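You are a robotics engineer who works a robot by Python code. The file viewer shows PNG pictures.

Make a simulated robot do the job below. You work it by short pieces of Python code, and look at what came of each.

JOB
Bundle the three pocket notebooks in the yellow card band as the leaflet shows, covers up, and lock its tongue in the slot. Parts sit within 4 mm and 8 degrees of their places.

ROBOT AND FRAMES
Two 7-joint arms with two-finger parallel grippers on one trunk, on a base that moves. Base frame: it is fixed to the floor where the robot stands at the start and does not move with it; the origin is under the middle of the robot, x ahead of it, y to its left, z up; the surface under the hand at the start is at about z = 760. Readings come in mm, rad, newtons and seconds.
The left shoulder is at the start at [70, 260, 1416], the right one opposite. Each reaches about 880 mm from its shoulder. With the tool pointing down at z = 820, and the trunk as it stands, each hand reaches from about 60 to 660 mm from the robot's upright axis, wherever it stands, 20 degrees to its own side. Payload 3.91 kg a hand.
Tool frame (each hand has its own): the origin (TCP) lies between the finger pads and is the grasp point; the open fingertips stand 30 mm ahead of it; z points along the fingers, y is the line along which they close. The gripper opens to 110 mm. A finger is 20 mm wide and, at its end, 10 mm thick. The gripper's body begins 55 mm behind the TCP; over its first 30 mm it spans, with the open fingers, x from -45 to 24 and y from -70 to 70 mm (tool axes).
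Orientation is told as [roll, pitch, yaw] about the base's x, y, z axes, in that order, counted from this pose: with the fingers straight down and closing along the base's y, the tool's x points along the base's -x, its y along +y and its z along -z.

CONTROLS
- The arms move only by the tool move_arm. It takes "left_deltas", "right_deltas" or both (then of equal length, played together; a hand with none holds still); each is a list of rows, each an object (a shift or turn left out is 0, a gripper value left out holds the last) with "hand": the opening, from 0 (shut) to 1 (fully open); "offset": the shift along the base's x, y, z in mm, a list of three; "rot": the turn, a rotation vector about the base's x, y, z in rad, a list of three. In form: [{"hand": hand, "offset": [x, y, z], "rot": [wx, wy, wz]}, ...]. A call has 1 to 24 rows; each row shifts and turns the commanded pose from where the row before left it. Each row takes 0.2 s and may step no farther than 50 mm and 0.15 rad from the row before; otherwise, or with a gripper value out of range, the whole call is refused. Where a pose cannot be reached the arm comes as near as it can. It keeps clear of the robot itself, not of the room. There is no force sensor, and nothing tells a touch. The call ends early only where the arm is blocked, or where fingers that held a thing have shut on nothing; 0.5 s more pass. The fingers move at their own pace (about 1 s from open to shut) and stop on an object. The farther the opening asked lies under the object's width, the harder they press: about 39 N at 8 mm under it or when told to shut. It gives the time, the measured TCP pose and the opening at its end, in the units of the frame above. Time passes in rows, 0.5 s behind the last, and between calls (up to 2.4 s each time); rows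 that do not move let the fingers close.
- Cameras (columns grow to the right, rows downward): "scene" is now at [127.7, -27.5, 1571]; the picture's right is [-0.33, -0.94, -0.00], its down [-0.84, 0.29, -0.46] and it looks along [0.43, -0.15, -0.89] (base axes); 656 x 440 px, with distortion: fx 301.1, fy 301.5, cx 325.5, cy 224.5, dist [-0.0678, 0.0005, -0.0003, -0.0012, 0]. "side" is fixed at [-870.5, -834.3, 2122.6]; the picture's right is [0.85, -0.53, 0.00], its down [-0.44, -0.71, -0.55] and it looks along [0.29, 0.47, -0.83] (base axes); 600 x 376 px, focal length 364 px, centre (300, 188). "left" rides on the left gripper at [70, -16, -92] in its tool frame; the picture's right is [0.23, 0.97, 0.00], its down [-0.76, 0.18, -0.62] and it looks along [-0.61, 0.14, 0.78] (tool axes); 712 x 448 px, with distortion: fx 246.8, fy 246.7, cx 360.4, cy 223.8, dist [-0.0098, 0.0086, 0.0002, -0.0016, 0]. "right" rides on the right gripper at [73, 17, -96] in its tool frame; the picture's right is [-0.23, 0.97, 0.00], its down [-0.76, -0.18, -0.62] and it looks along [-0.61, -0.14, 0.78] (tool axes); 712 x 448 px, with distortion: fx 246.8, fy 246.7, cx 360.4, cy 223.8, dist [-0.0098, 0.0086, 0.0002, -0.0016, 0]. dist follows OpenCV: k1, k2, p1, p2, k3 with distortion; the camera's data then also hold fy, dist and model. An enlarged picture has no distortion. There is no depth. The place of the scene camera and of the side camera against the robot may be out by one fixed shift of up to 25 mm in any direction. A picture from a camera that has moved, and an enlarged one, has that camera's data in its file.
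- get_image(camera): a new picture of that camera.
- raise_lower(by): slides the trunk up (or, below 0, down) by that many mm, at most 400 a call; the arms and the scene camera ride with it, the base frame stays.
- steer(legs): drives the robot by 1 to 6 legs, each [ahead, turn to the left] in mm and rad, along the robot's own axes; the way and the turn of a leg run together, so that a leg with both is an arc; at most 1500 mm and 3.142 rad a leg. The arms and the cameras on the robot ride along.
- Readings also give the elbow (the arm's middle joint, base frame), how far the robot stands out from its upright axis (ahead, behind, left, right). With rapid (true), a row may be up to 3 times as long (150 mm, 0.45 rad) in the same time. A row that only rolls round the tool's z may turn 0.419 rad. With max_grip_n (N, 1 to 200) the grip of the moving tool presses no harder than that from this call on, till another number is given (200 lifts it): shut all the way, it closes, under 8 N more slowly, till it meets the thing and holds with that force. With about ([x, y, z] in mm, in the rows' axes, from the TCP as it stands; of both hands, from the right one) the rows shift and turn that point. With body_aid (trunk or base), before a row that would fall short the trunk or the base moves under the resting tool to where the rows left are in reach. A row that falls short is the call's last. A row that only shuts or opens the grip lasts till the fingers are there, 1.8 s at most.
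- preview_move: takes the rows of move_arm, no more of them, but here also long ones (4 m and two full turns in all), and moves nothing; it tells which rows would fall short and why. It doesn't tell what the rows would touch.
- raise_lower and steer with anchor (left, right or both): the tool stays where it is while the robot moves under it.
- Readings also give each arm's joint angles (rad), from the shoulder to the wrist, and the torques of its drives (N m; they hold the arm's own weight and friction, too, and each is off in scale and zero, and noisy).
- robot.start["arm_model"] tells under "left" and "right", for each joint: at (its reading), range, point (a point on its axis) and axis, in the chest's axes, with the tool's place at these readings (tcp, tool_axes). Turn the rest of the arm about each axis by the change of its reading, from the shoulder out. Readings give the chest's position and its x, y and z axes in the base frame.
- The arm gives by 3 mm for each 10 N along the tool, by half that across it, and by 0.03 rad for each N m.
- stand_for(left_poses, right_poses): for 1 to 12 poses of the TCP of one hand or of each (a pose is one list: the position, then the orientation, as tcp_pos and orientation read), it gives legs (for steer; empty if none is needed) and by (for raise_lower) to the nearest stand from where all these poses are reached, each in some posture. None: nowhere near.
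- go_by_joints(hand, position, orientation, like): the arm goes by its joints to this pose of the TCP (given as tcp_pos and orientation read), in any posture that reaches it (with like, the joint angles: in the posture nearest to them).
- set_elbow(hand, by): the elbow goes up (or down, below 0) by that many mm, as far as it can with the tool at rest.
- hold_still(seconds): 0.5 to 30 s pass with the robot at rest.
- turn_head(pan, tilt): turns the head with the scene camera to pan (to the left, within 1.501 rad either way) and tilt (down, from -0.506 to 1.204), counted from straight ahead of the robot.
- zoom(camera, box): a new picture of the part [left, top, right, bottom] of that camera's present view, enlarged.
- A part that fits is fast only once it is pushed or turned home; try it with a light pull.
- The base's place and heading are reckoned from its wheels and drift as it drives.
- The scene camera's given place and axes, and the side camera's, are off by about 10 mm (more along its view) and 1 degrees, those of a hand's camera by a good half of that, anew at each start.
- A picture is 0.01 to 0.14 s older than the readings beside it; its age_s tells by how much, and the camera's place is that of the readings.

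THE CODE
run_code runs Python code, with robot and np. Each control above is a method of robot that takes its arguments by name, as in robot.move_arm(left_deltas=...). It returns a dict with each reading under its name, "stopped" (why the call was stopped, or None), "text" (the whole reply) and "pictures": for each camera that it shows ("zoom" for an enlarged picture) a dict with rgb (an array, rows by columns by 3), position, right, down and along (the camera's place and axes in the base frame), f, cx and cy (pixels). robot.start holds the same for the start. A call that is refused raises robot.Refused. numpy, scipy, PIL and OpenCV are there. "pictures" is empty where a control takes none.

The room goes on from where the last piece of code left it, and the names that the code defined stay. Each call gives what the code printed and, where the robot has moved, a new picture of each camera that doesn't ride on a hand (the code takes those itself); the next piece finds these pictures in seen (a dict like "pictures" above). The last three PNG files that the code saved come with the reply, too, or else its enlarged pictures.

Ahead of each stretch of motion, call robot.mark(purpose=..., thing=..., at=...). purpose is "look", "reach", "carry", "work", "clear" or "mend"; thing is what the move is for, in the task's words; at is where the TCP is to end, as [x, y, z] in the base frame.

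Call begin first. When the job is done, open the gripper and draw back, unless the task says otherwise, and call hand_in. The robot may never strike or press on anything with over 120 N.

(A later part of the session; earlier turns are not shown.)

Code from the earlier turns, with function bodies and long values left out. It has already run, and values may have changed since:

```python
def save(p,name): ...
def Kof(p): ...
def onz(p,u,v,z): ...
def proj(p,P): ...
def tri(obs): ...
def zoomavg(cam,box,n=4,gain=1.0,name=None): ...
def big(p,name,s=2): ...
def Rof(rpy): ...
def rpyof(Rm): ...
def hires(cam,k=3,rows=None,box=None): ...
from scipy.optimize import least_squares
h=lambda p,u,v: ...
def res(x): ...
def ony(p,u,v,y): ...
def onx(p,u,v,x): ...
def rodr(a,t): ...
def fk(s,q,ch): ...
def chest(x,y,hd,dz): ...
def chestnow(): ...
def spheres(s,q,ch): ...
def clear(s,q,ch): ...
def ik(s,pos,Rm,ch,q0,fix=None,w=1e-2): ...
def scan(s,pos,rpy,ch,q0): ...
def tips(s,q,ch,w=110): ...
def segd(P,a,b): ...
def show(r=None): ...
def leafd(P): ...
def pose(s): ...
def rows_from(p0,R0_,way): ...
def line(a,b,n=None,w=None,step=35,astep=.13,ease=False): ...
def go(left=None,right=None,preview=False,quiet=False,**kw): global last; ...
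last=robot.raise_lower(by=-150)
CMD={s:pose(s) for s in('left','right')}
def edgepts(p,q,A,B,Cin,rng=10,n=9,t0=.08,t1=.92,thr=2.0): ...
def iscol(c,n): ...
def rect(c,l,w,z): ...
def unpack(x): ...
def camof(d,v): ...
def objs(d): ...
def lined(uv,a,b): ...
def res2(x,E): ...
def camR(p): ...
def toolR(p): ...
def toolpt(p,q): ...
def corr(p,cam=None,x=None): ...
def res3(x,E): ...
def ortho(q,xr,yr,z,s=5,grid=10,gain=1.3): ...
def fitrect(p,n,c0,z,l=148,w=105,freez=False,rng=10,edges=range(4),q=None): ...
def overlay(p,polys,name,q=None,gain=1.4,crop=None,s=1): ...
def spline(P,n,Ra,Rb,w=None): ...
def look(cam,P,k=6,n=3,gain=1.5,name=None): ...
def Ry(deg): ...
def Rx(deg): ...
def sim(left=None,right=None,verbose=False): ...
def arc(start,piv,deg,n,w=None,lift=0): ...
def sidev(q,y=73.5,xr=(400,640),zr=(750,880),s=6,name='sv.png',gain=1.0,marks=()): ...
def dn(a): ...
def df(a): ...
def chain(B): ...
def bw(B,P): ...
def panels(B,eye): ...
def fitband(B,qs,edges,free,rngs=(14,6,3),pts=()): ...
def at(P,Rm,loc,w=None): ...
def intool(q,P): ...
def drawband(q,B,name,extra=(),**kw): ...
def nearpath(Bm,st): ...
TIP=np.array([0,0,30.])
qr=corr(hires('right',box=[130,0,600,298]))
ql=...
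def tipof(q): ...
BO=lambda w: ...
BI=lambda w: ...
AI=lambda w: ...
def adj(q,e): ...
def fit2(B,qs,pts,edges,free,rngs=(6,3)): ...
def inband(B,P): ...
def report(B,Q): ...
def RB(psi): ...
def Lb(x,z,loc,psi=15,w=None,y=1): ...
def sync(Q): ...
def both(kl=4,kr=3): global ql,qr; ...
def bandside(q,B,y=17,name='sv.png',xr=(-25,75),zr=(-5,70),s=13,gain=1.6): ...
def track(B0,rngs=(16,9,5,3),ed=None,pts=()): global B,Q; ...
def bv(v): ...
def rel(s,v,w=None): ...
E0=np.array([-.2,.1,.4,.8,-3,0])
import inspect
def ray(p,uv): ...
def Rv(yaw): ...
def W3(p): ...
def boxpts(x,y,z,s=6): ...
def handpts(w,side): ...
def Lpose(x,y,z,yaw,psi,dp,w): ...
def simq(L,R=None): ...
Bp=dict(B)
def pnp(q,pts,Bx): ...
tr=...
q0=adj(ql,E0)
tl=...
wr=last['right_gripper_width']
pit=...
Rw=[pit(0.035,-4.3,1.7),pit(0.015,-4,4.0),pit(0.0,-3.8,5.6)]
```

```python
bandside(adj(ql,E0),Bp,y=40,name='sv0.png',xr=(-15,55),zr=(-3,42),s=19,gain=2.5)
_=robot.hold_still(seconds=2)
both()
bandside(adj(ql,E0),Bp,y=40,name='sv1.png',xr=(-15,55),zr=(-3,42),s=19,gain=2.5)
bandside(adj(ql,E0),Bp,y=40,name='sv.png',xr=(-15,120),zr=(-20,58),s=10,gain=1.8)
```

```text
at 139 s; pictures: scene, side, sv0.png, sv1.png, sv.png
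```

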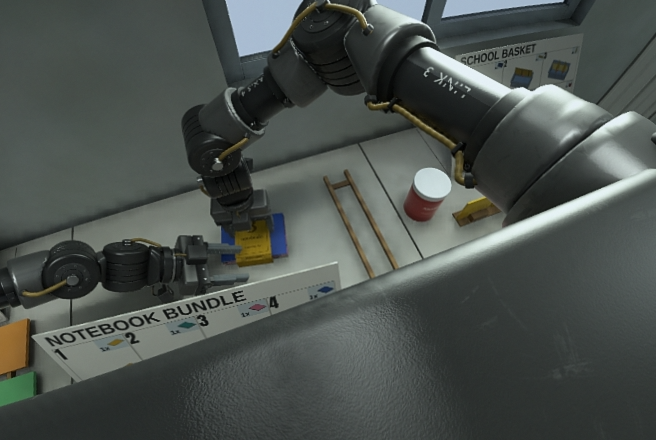

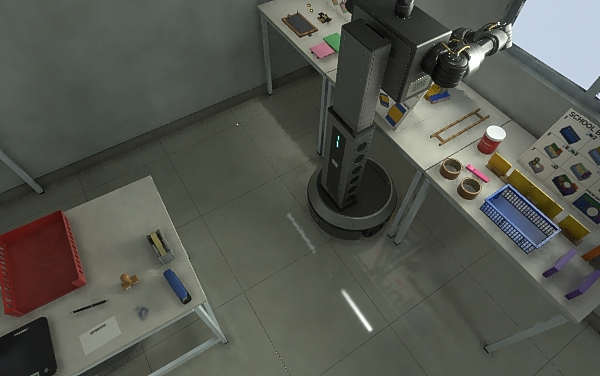

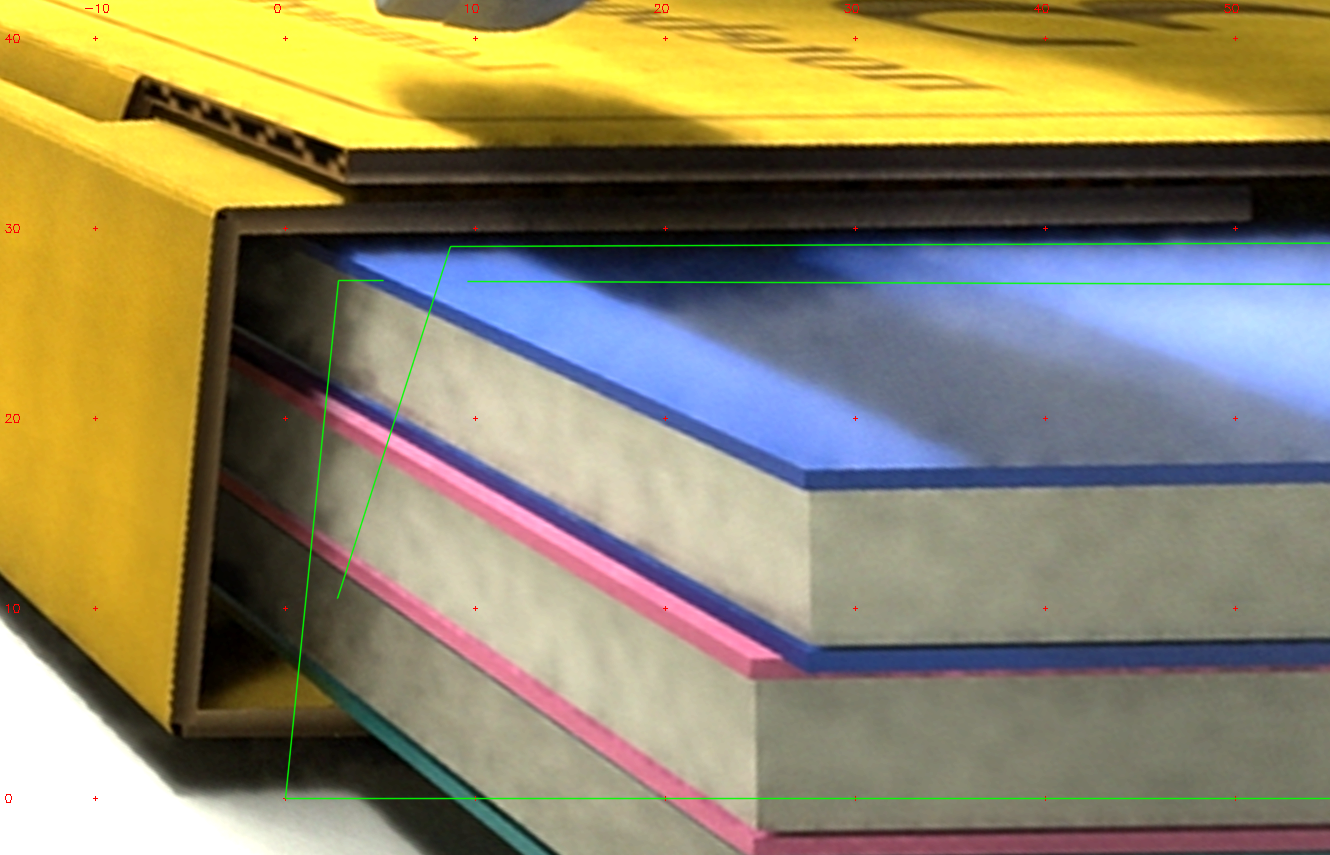

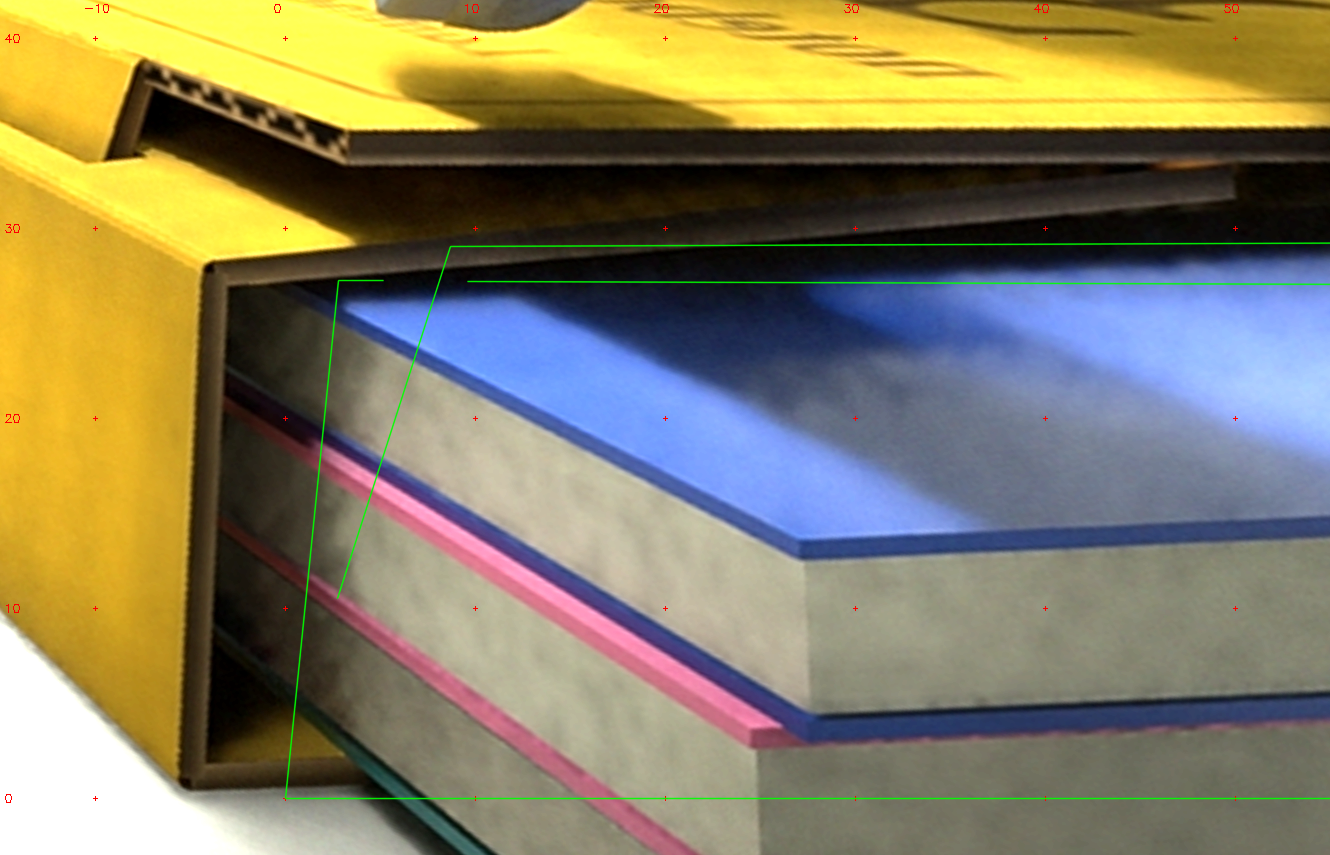

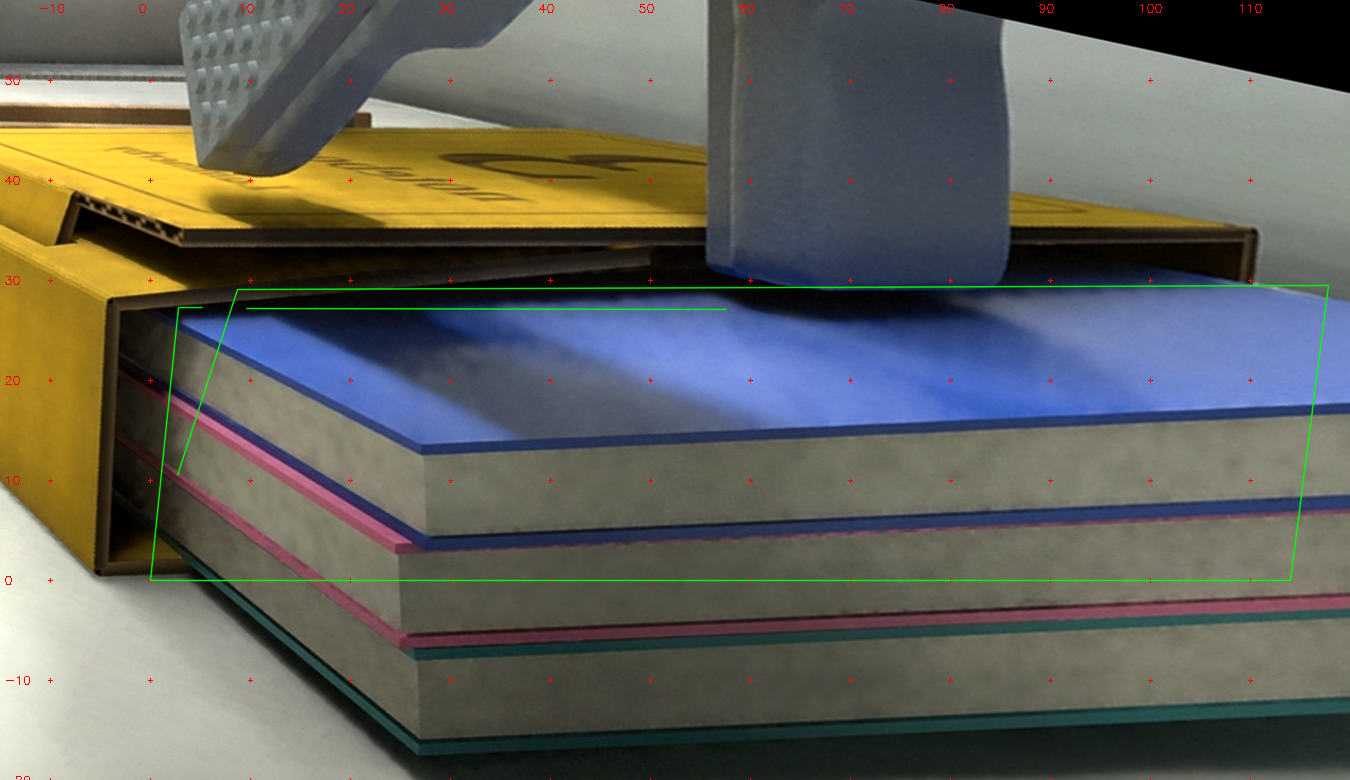

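```python
Rw=[pit(0.012,-3.8,4.2),pit(0.032,-3.8,1.6),pit(0.05,-4.0,-0.7),pit(0.055,-5.0,-1.2),pit(0.055,-6.8,-1.2),pit(0.055,-8.3,-1.2)]
Lw=[rel('left',(-x,x*0.5,0)) for x in (0.2,0.6,1.1,1.7,2.2,2.5)]
sim(Lw,Rw)
robot.mark(purpose='mend',thing='yellow card band, to square it',at=[float(v) for v in Rw[-1][0]])
go(left=Lw,right=Rw)
both()
bandside(adj(ql,E0),Bp,y=40,name='sv1.png',xr=(-20,50),zr=(-3,42),s=19,gain=2.5)
bandside(adj(ql,E0),Bp,y=40,name='sv.png',xr=(-15,120),zr=(-20,58),s=10,gain=1.8)
look('scene',[540,32,790],name='z3.png')
```

```text
ikerr [0. 0.] leafL,leafR,arms,wall,zmin [ 40. 146.  16. 108. 798.]
left err [-1.112 -2.948  1.062] [ 0.001 -0.003 -0.009]
right err [-0.061 -0.904  0.836] [-0.002 -0.006 -0.004]
stopped: None t 140.8
left [467.9, 89.0, 827.8] [-0.15, -0.971, -1.444] w 60.0 q [1.018, 0.696, -1.833, 1.854, -0.279, 0.072, 0.897] elb [409.2, 500.5, 1093.5] tq [16.14, 1.61, 7.83, 4.69, 1.34, 0.67, 0.01] clr 40
right [544.3, 29.8, 818.8] [0.001, -0.049, 2.939] w 78.9 q [1.484, -0.12, -2.15, 1.405, -0.99, 0.052, 0.185] elb [520.3, -167.5, 1209.8] tq [20.07, -1.72, 6.37, 1.04, 0.69, 0.25, -0.01] clr 151
[79.0, 20.8, 0.001] [79.7, 22.5, 1262.7]
at 141 s; pictures: scene, side, sv1.png, sv.png, z3.png
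```

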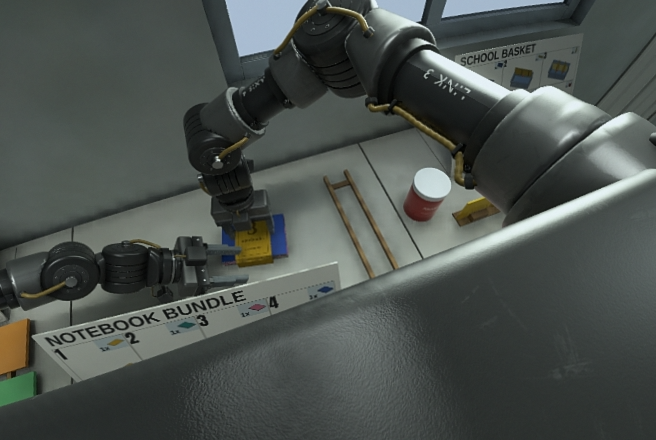

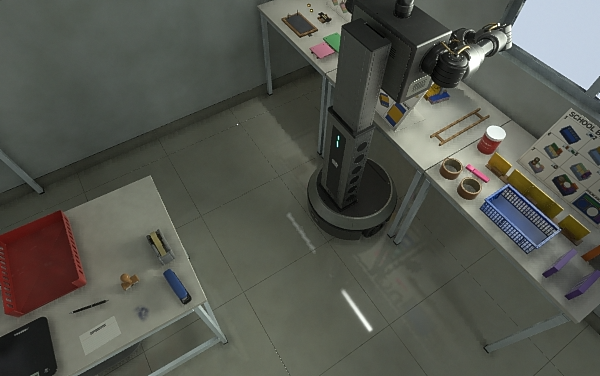

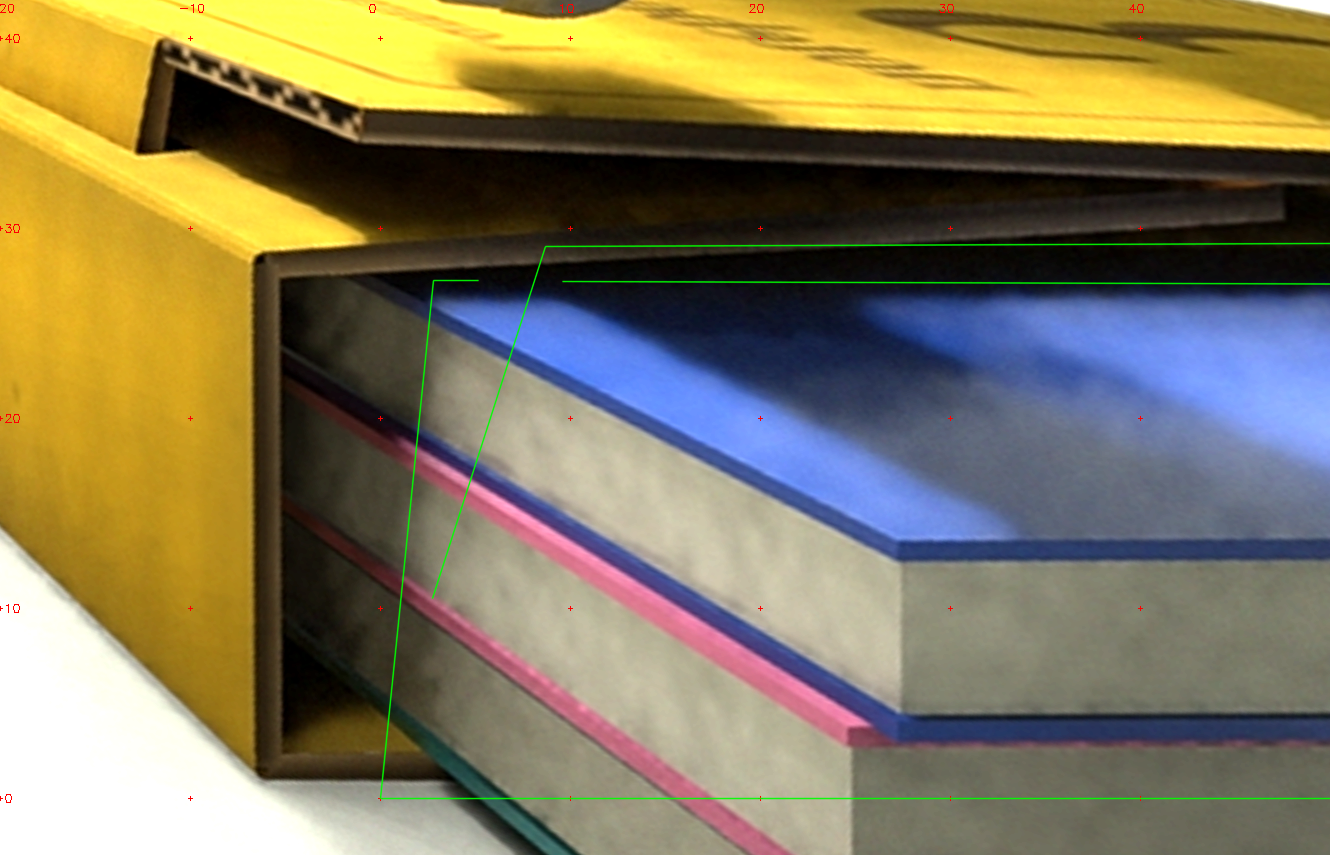

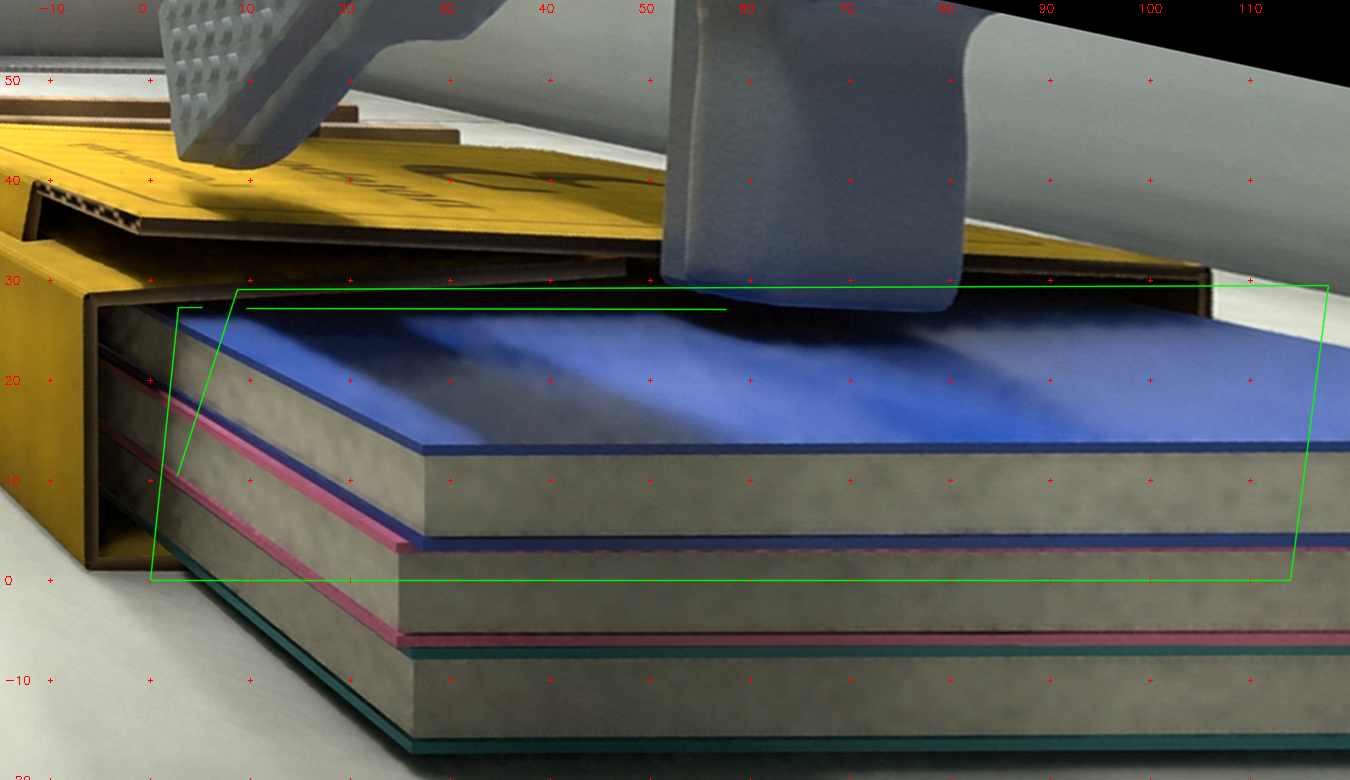

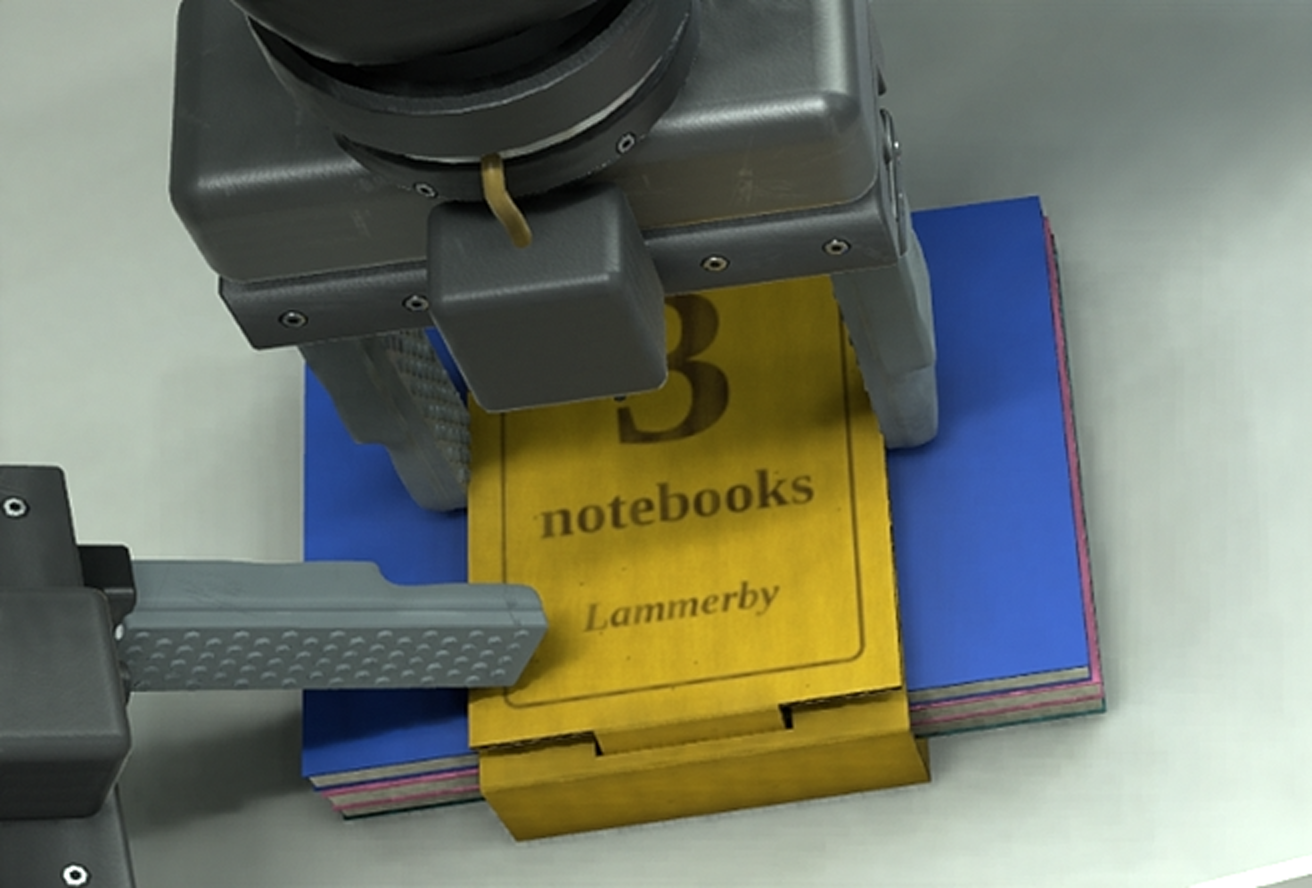

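```python
Rw=[pit(a,-8.3,dz) for a,dz in [(0.046,-1.2),(0.03,-1.2),(0.014,-1.1),(0.003,-1.0),(-0.002,-0.9),(-0.002,-0.8),(-0.002,-0.8)]]
Lw=[rel('left',(0,0,-z)) for z in (2.5,5.5,8,10,11.5,12.2,12.2)]
sim(Lw,Rw)
robot.mark(purpose='work',thing='tongue of the yellow card band',at=[float(v) for v in Lw[-1][0]])
go(left=Lw,right=Rw)
both()
bandside(adj(ql,E0),Bp,y=40,name='sv1.png',xr=(-20,50),zr=(-3,42),s=19,gain=2.5)
bandside(adj(ql,E0),Bp,y=40,name='sv.png',xr=(-15,120),zr=(-20,58),s=10,gain=1.8)
look('scene',[540,32,790],name='z3.png')
```

```text
ikerr [0. 0.] leafL,leafR,arms,wall,zmin [ 40. 139.  16. 113. 785.]
left err [-0.712 -1.648  3.762] [-0.003 -0.011 -0.011]
right err [ 1.335 -0.725  0.895] [-0.005  0.004 -0.007]
stopped: None t 142.3
left [468.3, 90.3, 818.3] [-0.137, -0.976, -1.457] w 60.1 q [0.991, 0.686, -1.836, 1.81, -0.26, 0.093, 0.864] elb [406.0, 500.0, 1088.0] tq [13.48, 1.89, 5.5, 3.9, 0.37, -0.17, 0.22] clr 41
right [544.1, 30.3, 816.6] [0.006, -0.001, 2.936] w 78.9 q [1.45, -0.117, -2.121, 1.414, -1.028, -0.037, 0.188] elb [520.2, -166.3, 1210.5] tq [20.73, -1.16, 6.46, 1.01, 0.37, -0.04, 0.0] clr 141
[79.0, 20.8, 0.001] [79.6, 23.1, 1266.6]
at 142 s; pictures: scene, side, sv1.png, sv.png, z3.png
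```

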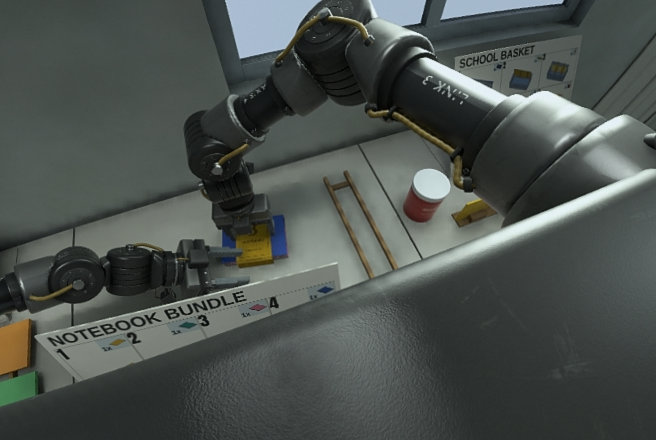

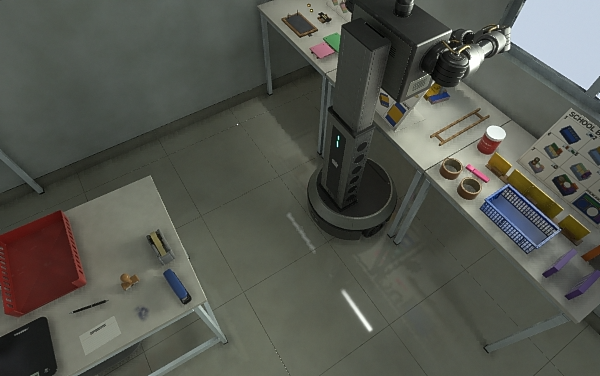

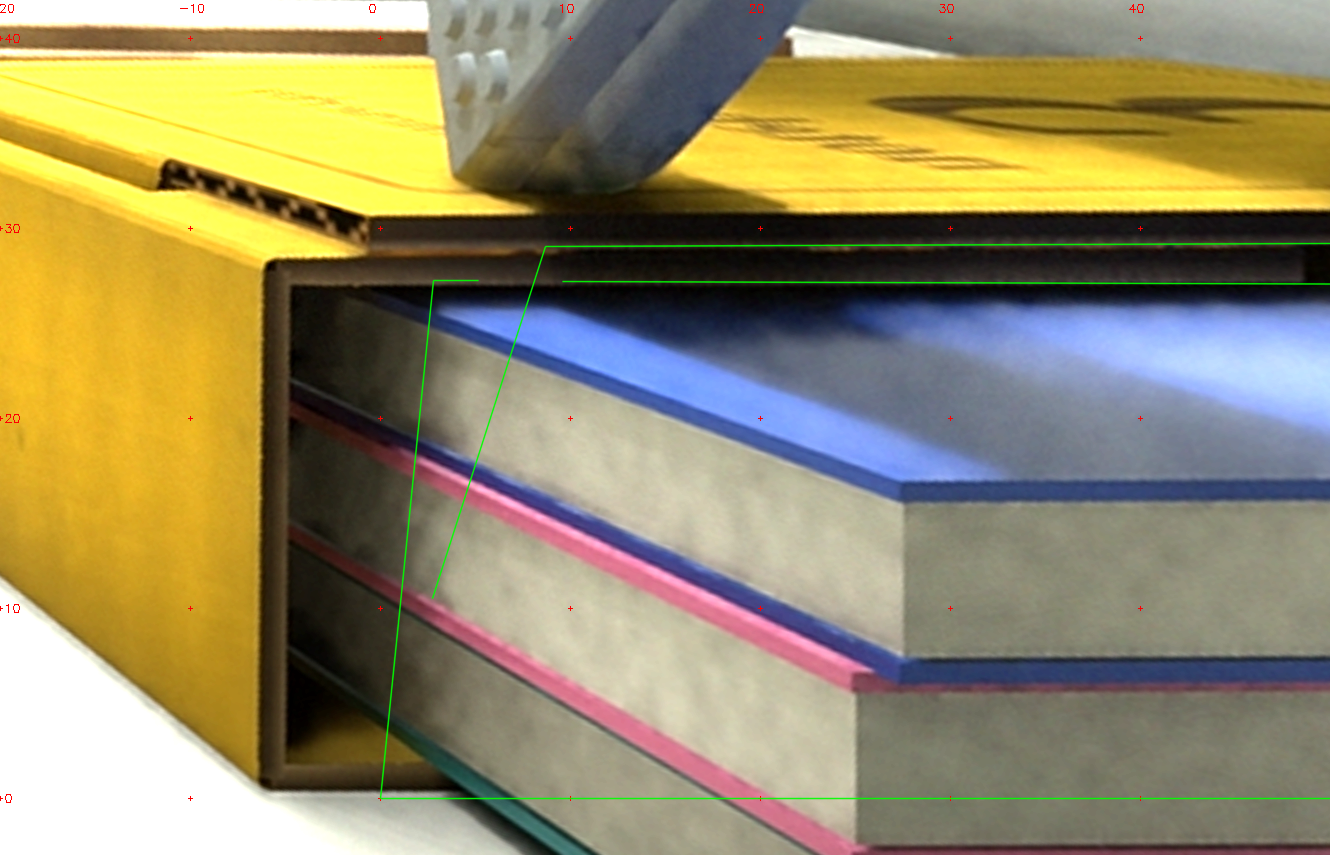

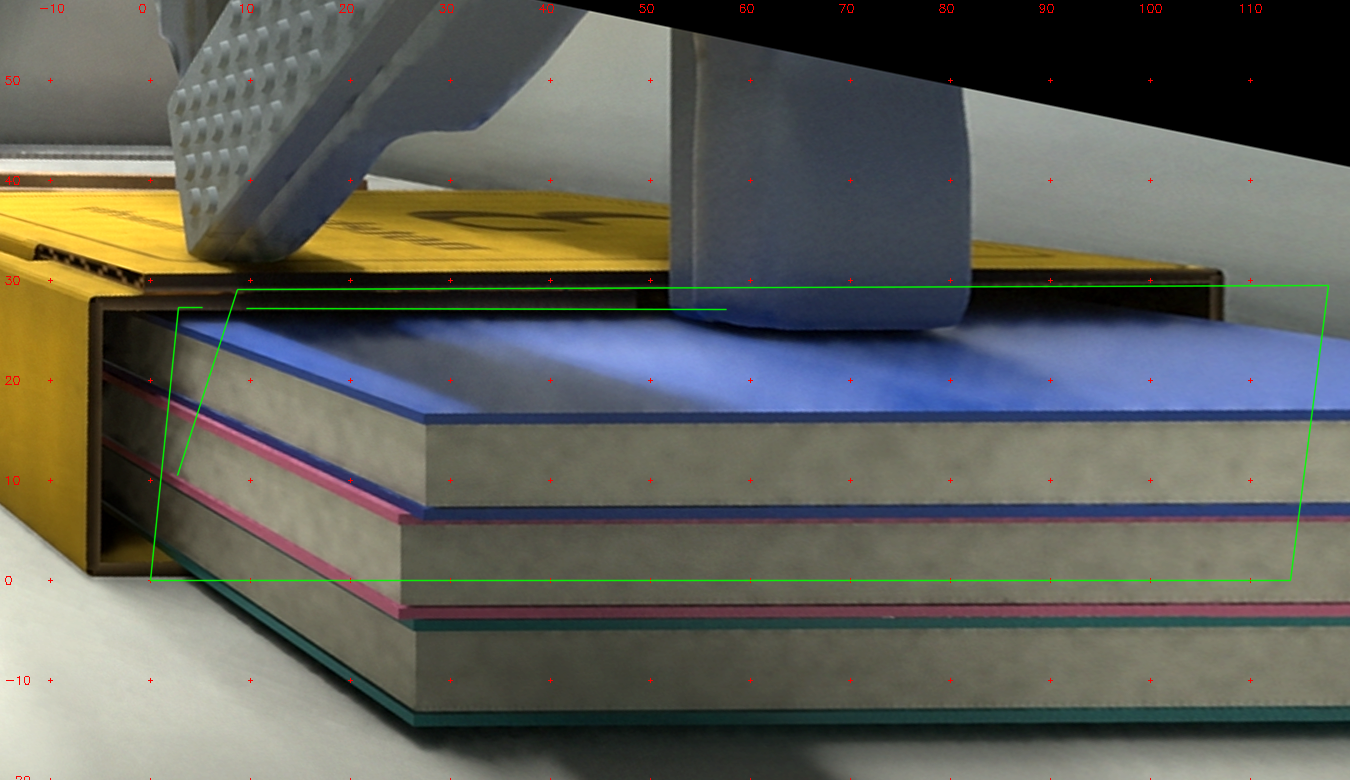

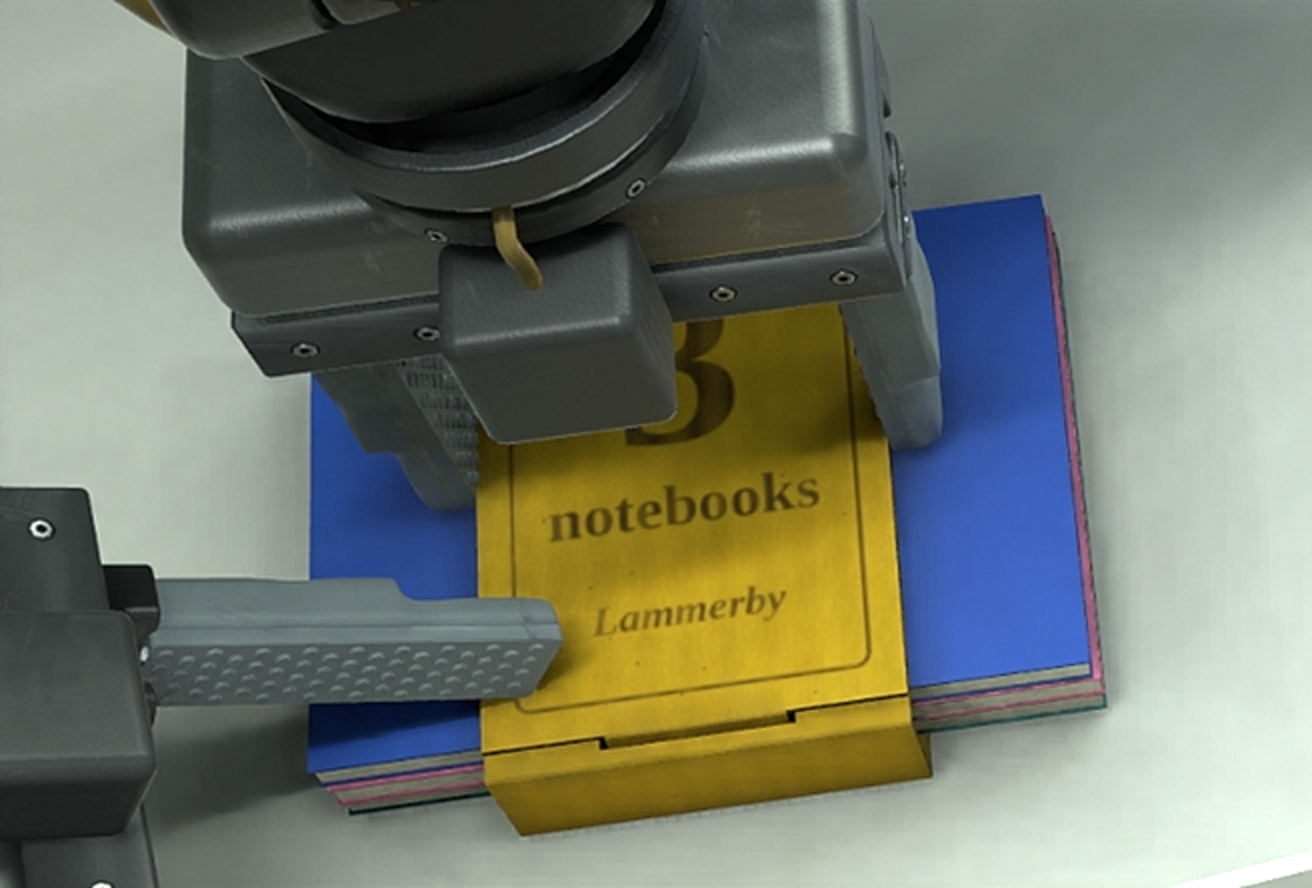

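```python
Lw=[rel('left',(0,0,z)) for z in (2.5,6,8.5,9.5)]
Rw=[pit(a,-8.3,dz) for a,dz in [(-0.002,-0.6),(0.006,-0.4),(0.02,-0.2),(0.032,-0.2)]]
robot.mark(purpose='work',thing='tongue of the yellow card band, light pull',at=[float(v) for v in Rw[-1][0]])
go(left=Lw,right=Rw)
both()
bandside(adj(ql,E0),Bp,y=40,name='sv1.png',xr=(-20,50),zr=(-3,42),s=19,gain=2.5)
bandside(adj(ql,E0),Bp,y=40,name='sv.png',xr=(-15,120),zr=(-20,58),s=10,gain=1.8)
```

```text
left err [-0.212 -2.048 -0.038] [ 0.001 -0.002 -0.01 ]
right err [ 0.301 -1.037  0.297] [-0.003  0.002 -0.006]
stopped: None t 143.6
left [468.8, 89.9, 824.0] [-0.151, -0.971, -1.445] w 60.2 q [1.004, 0.691, -1.831, 1.831, -0.278, 0.082, 0.883] elb [408.3, 501.6, 1093.3] tq [15.45, 1.02, 7.44, 4.87, 1.41, 0.79, 0.01] clr 39
right [544.0, 29.8, 818.2] [0.003, -0.033, 2.937] w 78.9 q [1.452, -0.113, -2.114, 1.4, -1.028, 0.0, 0.168] elb [518.5, -166.7, 1206.7] tq [20.98, -2.16, 6.23, 0.37, 0.22, -0.02, -0.1] clr 145
[79.0, 20.8, 0.001] [78.6, 23.0, 1266.3]
at 144 s; pictures: scene, side, sv1.png, sv.png
```

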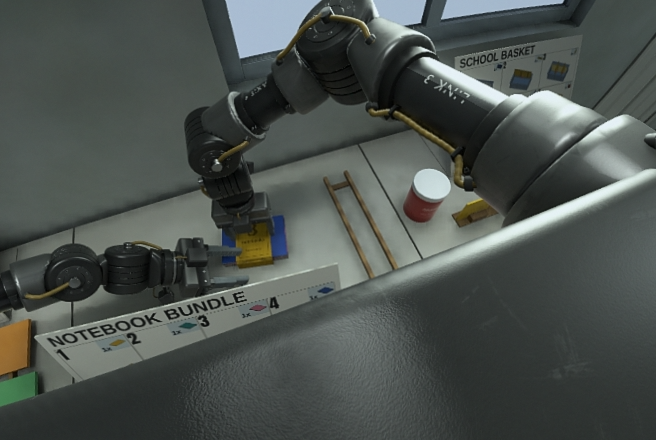

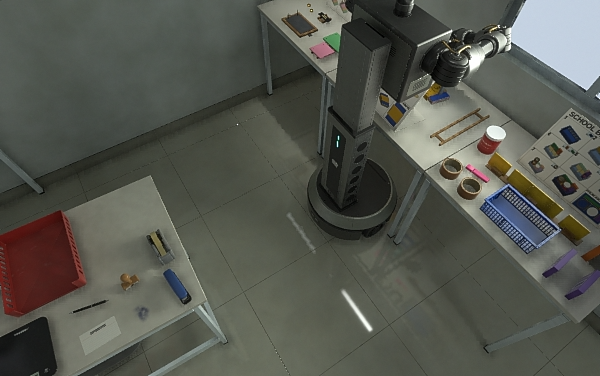

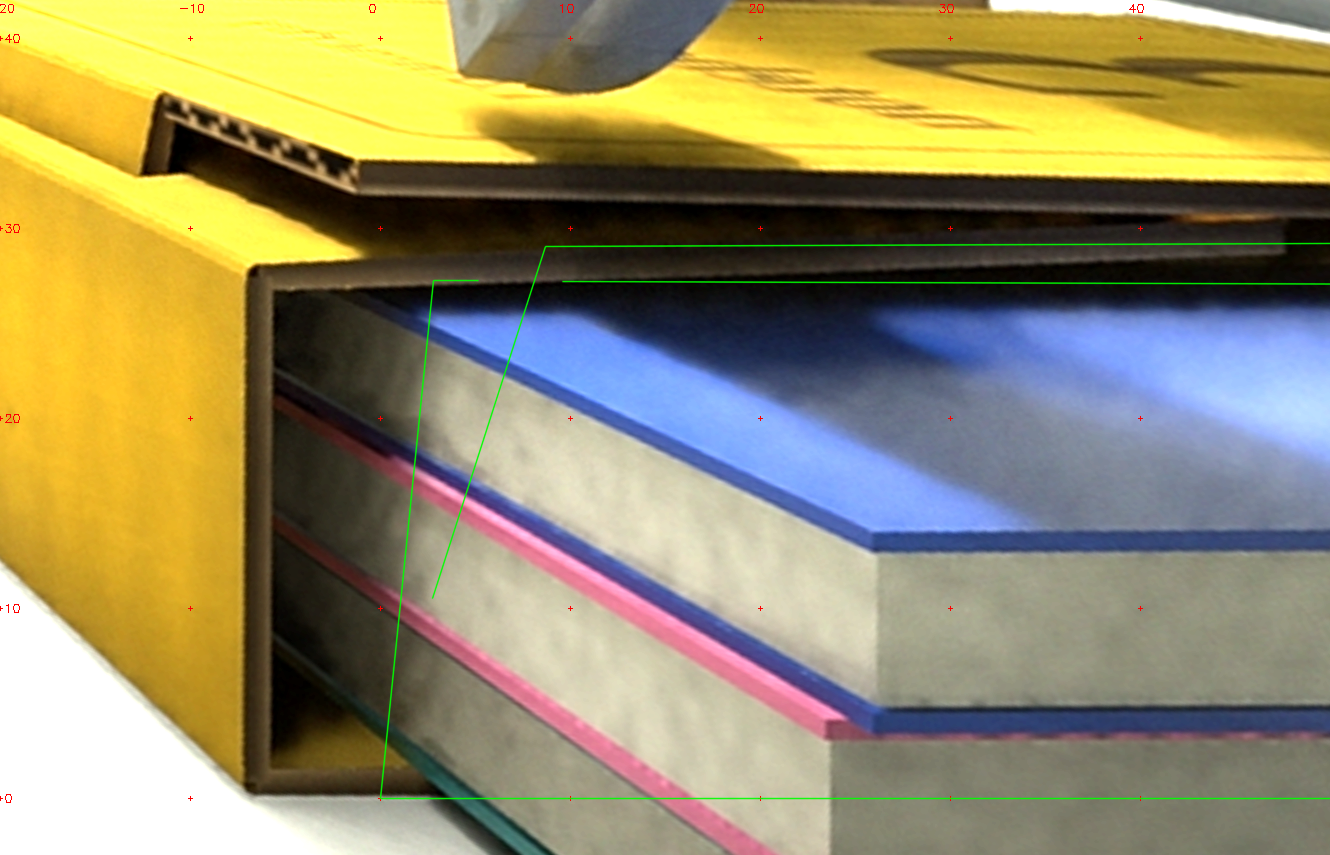

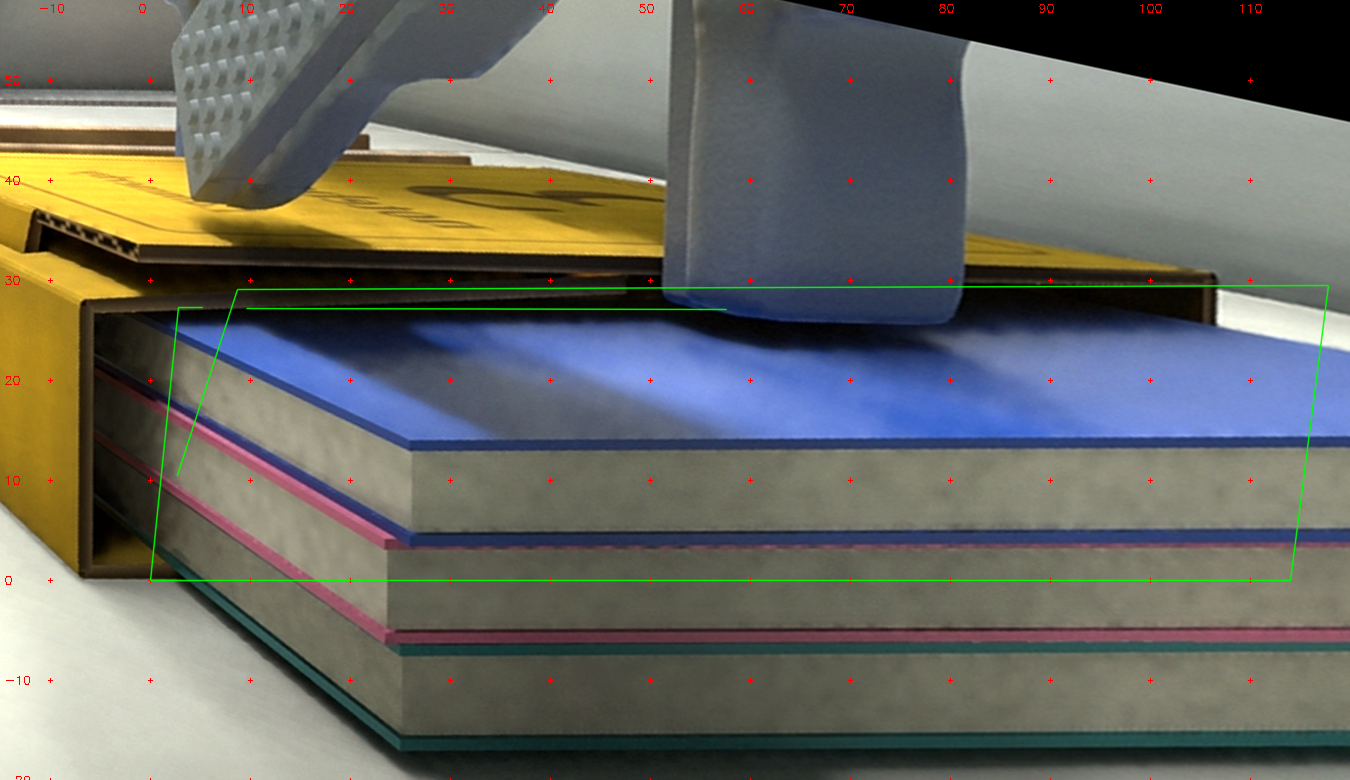

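```python
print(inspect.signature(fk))
ch=chestnow()
o=fk('left',np.array([1.091,0.588,-1.871,1.773,-0.408,0.103,0.768]),ch) if fk.__code__.co_argcount==3 else None
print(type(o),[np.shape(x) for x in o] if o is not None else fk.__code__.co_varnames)
```

```text
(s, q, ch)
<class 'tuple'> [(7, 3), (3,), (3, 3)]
at 144 s; pictures: none, as the robot has not moved
```

```python
def Jac(s,q,loc):
    q=np.array(q); f=lambda q:(lambda o:o[1]+o[2]@loc)(fk(s,q,ch))
    return np.array([(f(q+1e-4*e)-f(q-1e-4*e))/2e-4 for e in np.eye(7)]).T/1000
sig=np.array([0.6,0.6,0.45,0.45,0.11,0.11,0.06])
Rb=np.array([bv((1,0,0)),bv((0,1,0)),bv((0,0,1))])
def force(s,q,loc,t1,t0):
    J=Jac(s,q,loc); d=np.array(t1)-np.mean(t0,axis=0)
    A=J.T/sig[:,None]; F=np.linalg.lstsq(A,d/sig,rcond=None)[0]
    return np.round(Rb@F,1),np.round((A@F-d/sig),1),np.round(np.sqrt(np.diag(np.linalg.inv(A.T@A))),1)
print('stroke',force('left',[1.091,0.588,-1.871,1.773,-0.408,0.103,0.768],AI(60),[14.11,1.35,5.05,2.99,-0.11,-0.13,0.31],[[16.69,0.57,8.36,4.37,1.4,0.69,0.16],[16.62,0.15,7.97,4.18,1.29,0.56,0.15]]))
b3=[[14.88,1.38,8.31,4.62,1.42,0.81,0.2],[15.38,1.01,7.42,5.23,1.44,0.6,0.18],[15.93,1.65,8.15,5.65,1.5,0.67,0.23],[15.73,0.96,7.79,4.78,1.38,0.69,0.17],[16.14,1.61,7.83,4.69,1.34,0.67,0.01],[15.45,1.02,7.44,4.87,1.41,0.79,0.01]]
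print('press3',force('left',[0.991,0.686,-1.836,1.81,-0.26,0.093,0.864],AI(60),[13.48,1.89,5.5,3.9,0.37,-0.17,0.22],b3))
print('press1',force('left',[1.126,0.513,-1.864,1.658,-0.435,0.176,0.819],AI(23),[16.12,0.35,6.89,3.41,0.55,0.21,0.18],[[18.74,-0.01,8.35,4.5,1.2,0.66,0.15],[18.31,-0.39,9.06,3.18,1.24,0.56,0.12]]))
print('guard',force('left',[1.004,0.691,-1.817,1.822,-0.284,0.096,0.89],AI(60),[16.21,2.36,7.39,4.9,1.31,0.56,0.12],[[16.31,2.2,8.18,4.39,1.44,0.75,0.16],[15.48,1.25,7.61,4.89,1.31,0.71,0.18]]+b3[:2]))
bR=[[22.02,-1.35,6.07,0.04,0.09,0.0,-0.11],[22.41,-1.0,6.09,-0.27,0.11,-0.12,-0.1],[21.75,-0.8,6.07,0.17,0.15,-0.15,-0.08],[21.38,-1.27,5.84,-0.28,0.16,-0.09,-0.1],[21.8,-1.21,6.13,0.23,0.14,-0.1,-0.02],[22.14,-0.53,6.03,-0.06,0.17,-0.03,-0.06]]
qR=[1.485,-0.126,-2.159,1.393,-0.983,0.03,0.173]
for n,t in [('pull1',[22.64,-0.32,6.47,0.08,0.26,-0.14,-0.07]),('tilt2',[21.13,-1.33,6.55,0.36,0.38,0.36,-0.08]),('hang',[23.06,-0.44,6.98,-0.13,0.07,0.02,-0.11]),('shear',[20.07,-1.72,6.37,1.04,0.69,0.25,-0.01]),('press3',[20.73,-1.16,6.46,1.01,0.37,-0.04,0.0]),('now',[20.98,-2.16,6.23,0.37,0.22,-0.02,-0.1])]:
    print(n,force('right',qR,TIP,t,bR))
```

```text
stroke (array([-0.6,  0.6, -7.2]), array([-0.3,  0.1,  0.4, -0.7,  0. ,  0.4,  0.5]), array([0.4, 1.1, 1.1]))
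press3 (array([ 0.5, -0.5, -6.7]), array([-0. , -0.2,  0.4, -1.6, -0. ,  0.9,  1. ]), array([0.4, 1.2, 1.1]))
press1 (array([-0.3, -0.8, -4.8]), array([ 0.8, -0.9,  0.2, -0.5, -0.5,  0.1, -0.1]), array([0.4, 1. , 1. ]))
guard (array([-0.4,  1.9,  0.8]), array([-0.7,  0.1,  1. , -0.9,  0. ,  0.6,  1.2]), array([0.4, 1.2, 1.1]))
pull1 (array([0.3, 0.3, 1.3]), array([-0. , -1.3, -0.1, -0.6, -0.3, -0.1, -0.1]), array([0.4, 0.3, 1.3]))
tilt2 (array([-1.9,  0.4,  0.3]), array([ 0.1, -0.9, -0.1,  0.7, -0.2, -0.5,  0. ]), array([0.4, 0.3, 1.3]))
hang (array([-0.2, -0.3,  3.7]), array([ 0.4, -1.1, -0.6,  0.3, -0.1, -0.2,  0.5]), array([0.4, 0.3, 1.3]))
shear (array([-1.9,  1.5, -2.7]), array([-0. , -0.8, -0.1, -0.7, -0.2,  0.1, -1.1]), array([0.4, 0.3, 1.3]))
press3 (array([-0.8,  0.7, -1.6]), array([ 0.4, -0.6, -0.8, -1.7,  0.2,  0.8, -1.3]), array([0.4, 0.3, 1.3]))
now (array([-0.7,  0.4, -1.1]), array([ 0.3,  1.3, -0.4, -0.3,  0.5,  0.6,  0.4]), array([0.4, 0.3, 1.3]))
at 144 s; pictures: none, as the robot has not moved
```

```python
A_=[(0.05,-0.8),(0.075,-1.0),(0.085,-1.1),(0.075,-1.2),(0.05,-1.2),(0.025,-1.1),(0.008,-1.0),(-0.002,-0.9),(-0.002,-0.8),(-0.002,-0.8),(-0.002,-0.8)]
Z_=[2.5,5,6,5,2,-1.8,-5,-7.5,-9.6,-11,-11.2]
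Rw=[pit(a,-8.3,dz) for a,dz in A_]
Lw=[rel('left',(0,0,z)) for z in Z_]
Rw.append((Rw[-1][0],Rw[-1][1],89)); Lw.append(Lw[-1])
sim(Lw,Rw)
robot.mark(purpose='work',thing='tongue of the yellow card band',at=[float(v) for v in Lw[-1][0]])
go(left=Lw,right=Rw)
print(force('left',last['left_joint angles'],AI(60),last['left_joint torques'],b3))
both()
bandside(adj(ql,E0),Bp,y=40,name='sv1.png',xr=(-20,50),zr=(-3,42),s=19,gain=2.5)
bandside(adj(ql,E0),Bp,y=40,name='sv.png',xr=(-15,120),zr=(-20,58),s=10,gain=1.8)
```

```text
ikerr [0. 0.] leafL,leafR,arms,wall,zmin [ 39. 139.  16. 108. 784.]
left err [-0.312 -0.348  4.062] [-0.01  -0.013 -0.011]
right err [ 0.435 -0.225  0.095] [-0.004  0.002 -0.005]
stopped: None t 146.3
left [468.7, 91.6, 816.9] [-0.134, -0.983, -1.46] w 59.9 q [0.983, 0.688, -1.827, 1.81, -0.262, 0.093, 0.857] elb [402.0, 498.6, 1084.0] tq [12.35, 2.23, 4.71, 2.47, 0.04, -0.27, 0.43] clr 40
right [543.2, 30.8, 815.8] [0.004, 0.001, 2.938] w 88.7 q [1.449, -0.117, -2.119, 1.415, -1.03, -0.042, 0.185] elb [516.9, -170.0, 1202.4] tq [21.2, -0.47, 6.23, 0.98, 0.17, -0.15, -0.04] clr 139
[78.9, 20.8, 0.001] [78.1, 23.8, 1265.8]
(array([ 0.5, -0.6, -8.9]), array([ 0.5, -0.3,  0.4,  0.3, -0.7, -0.4, -1.6]), array([0.5, 1.2, 1.1]))
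at 146 s; pictures: scene, side, sv1.png, sv.png
```

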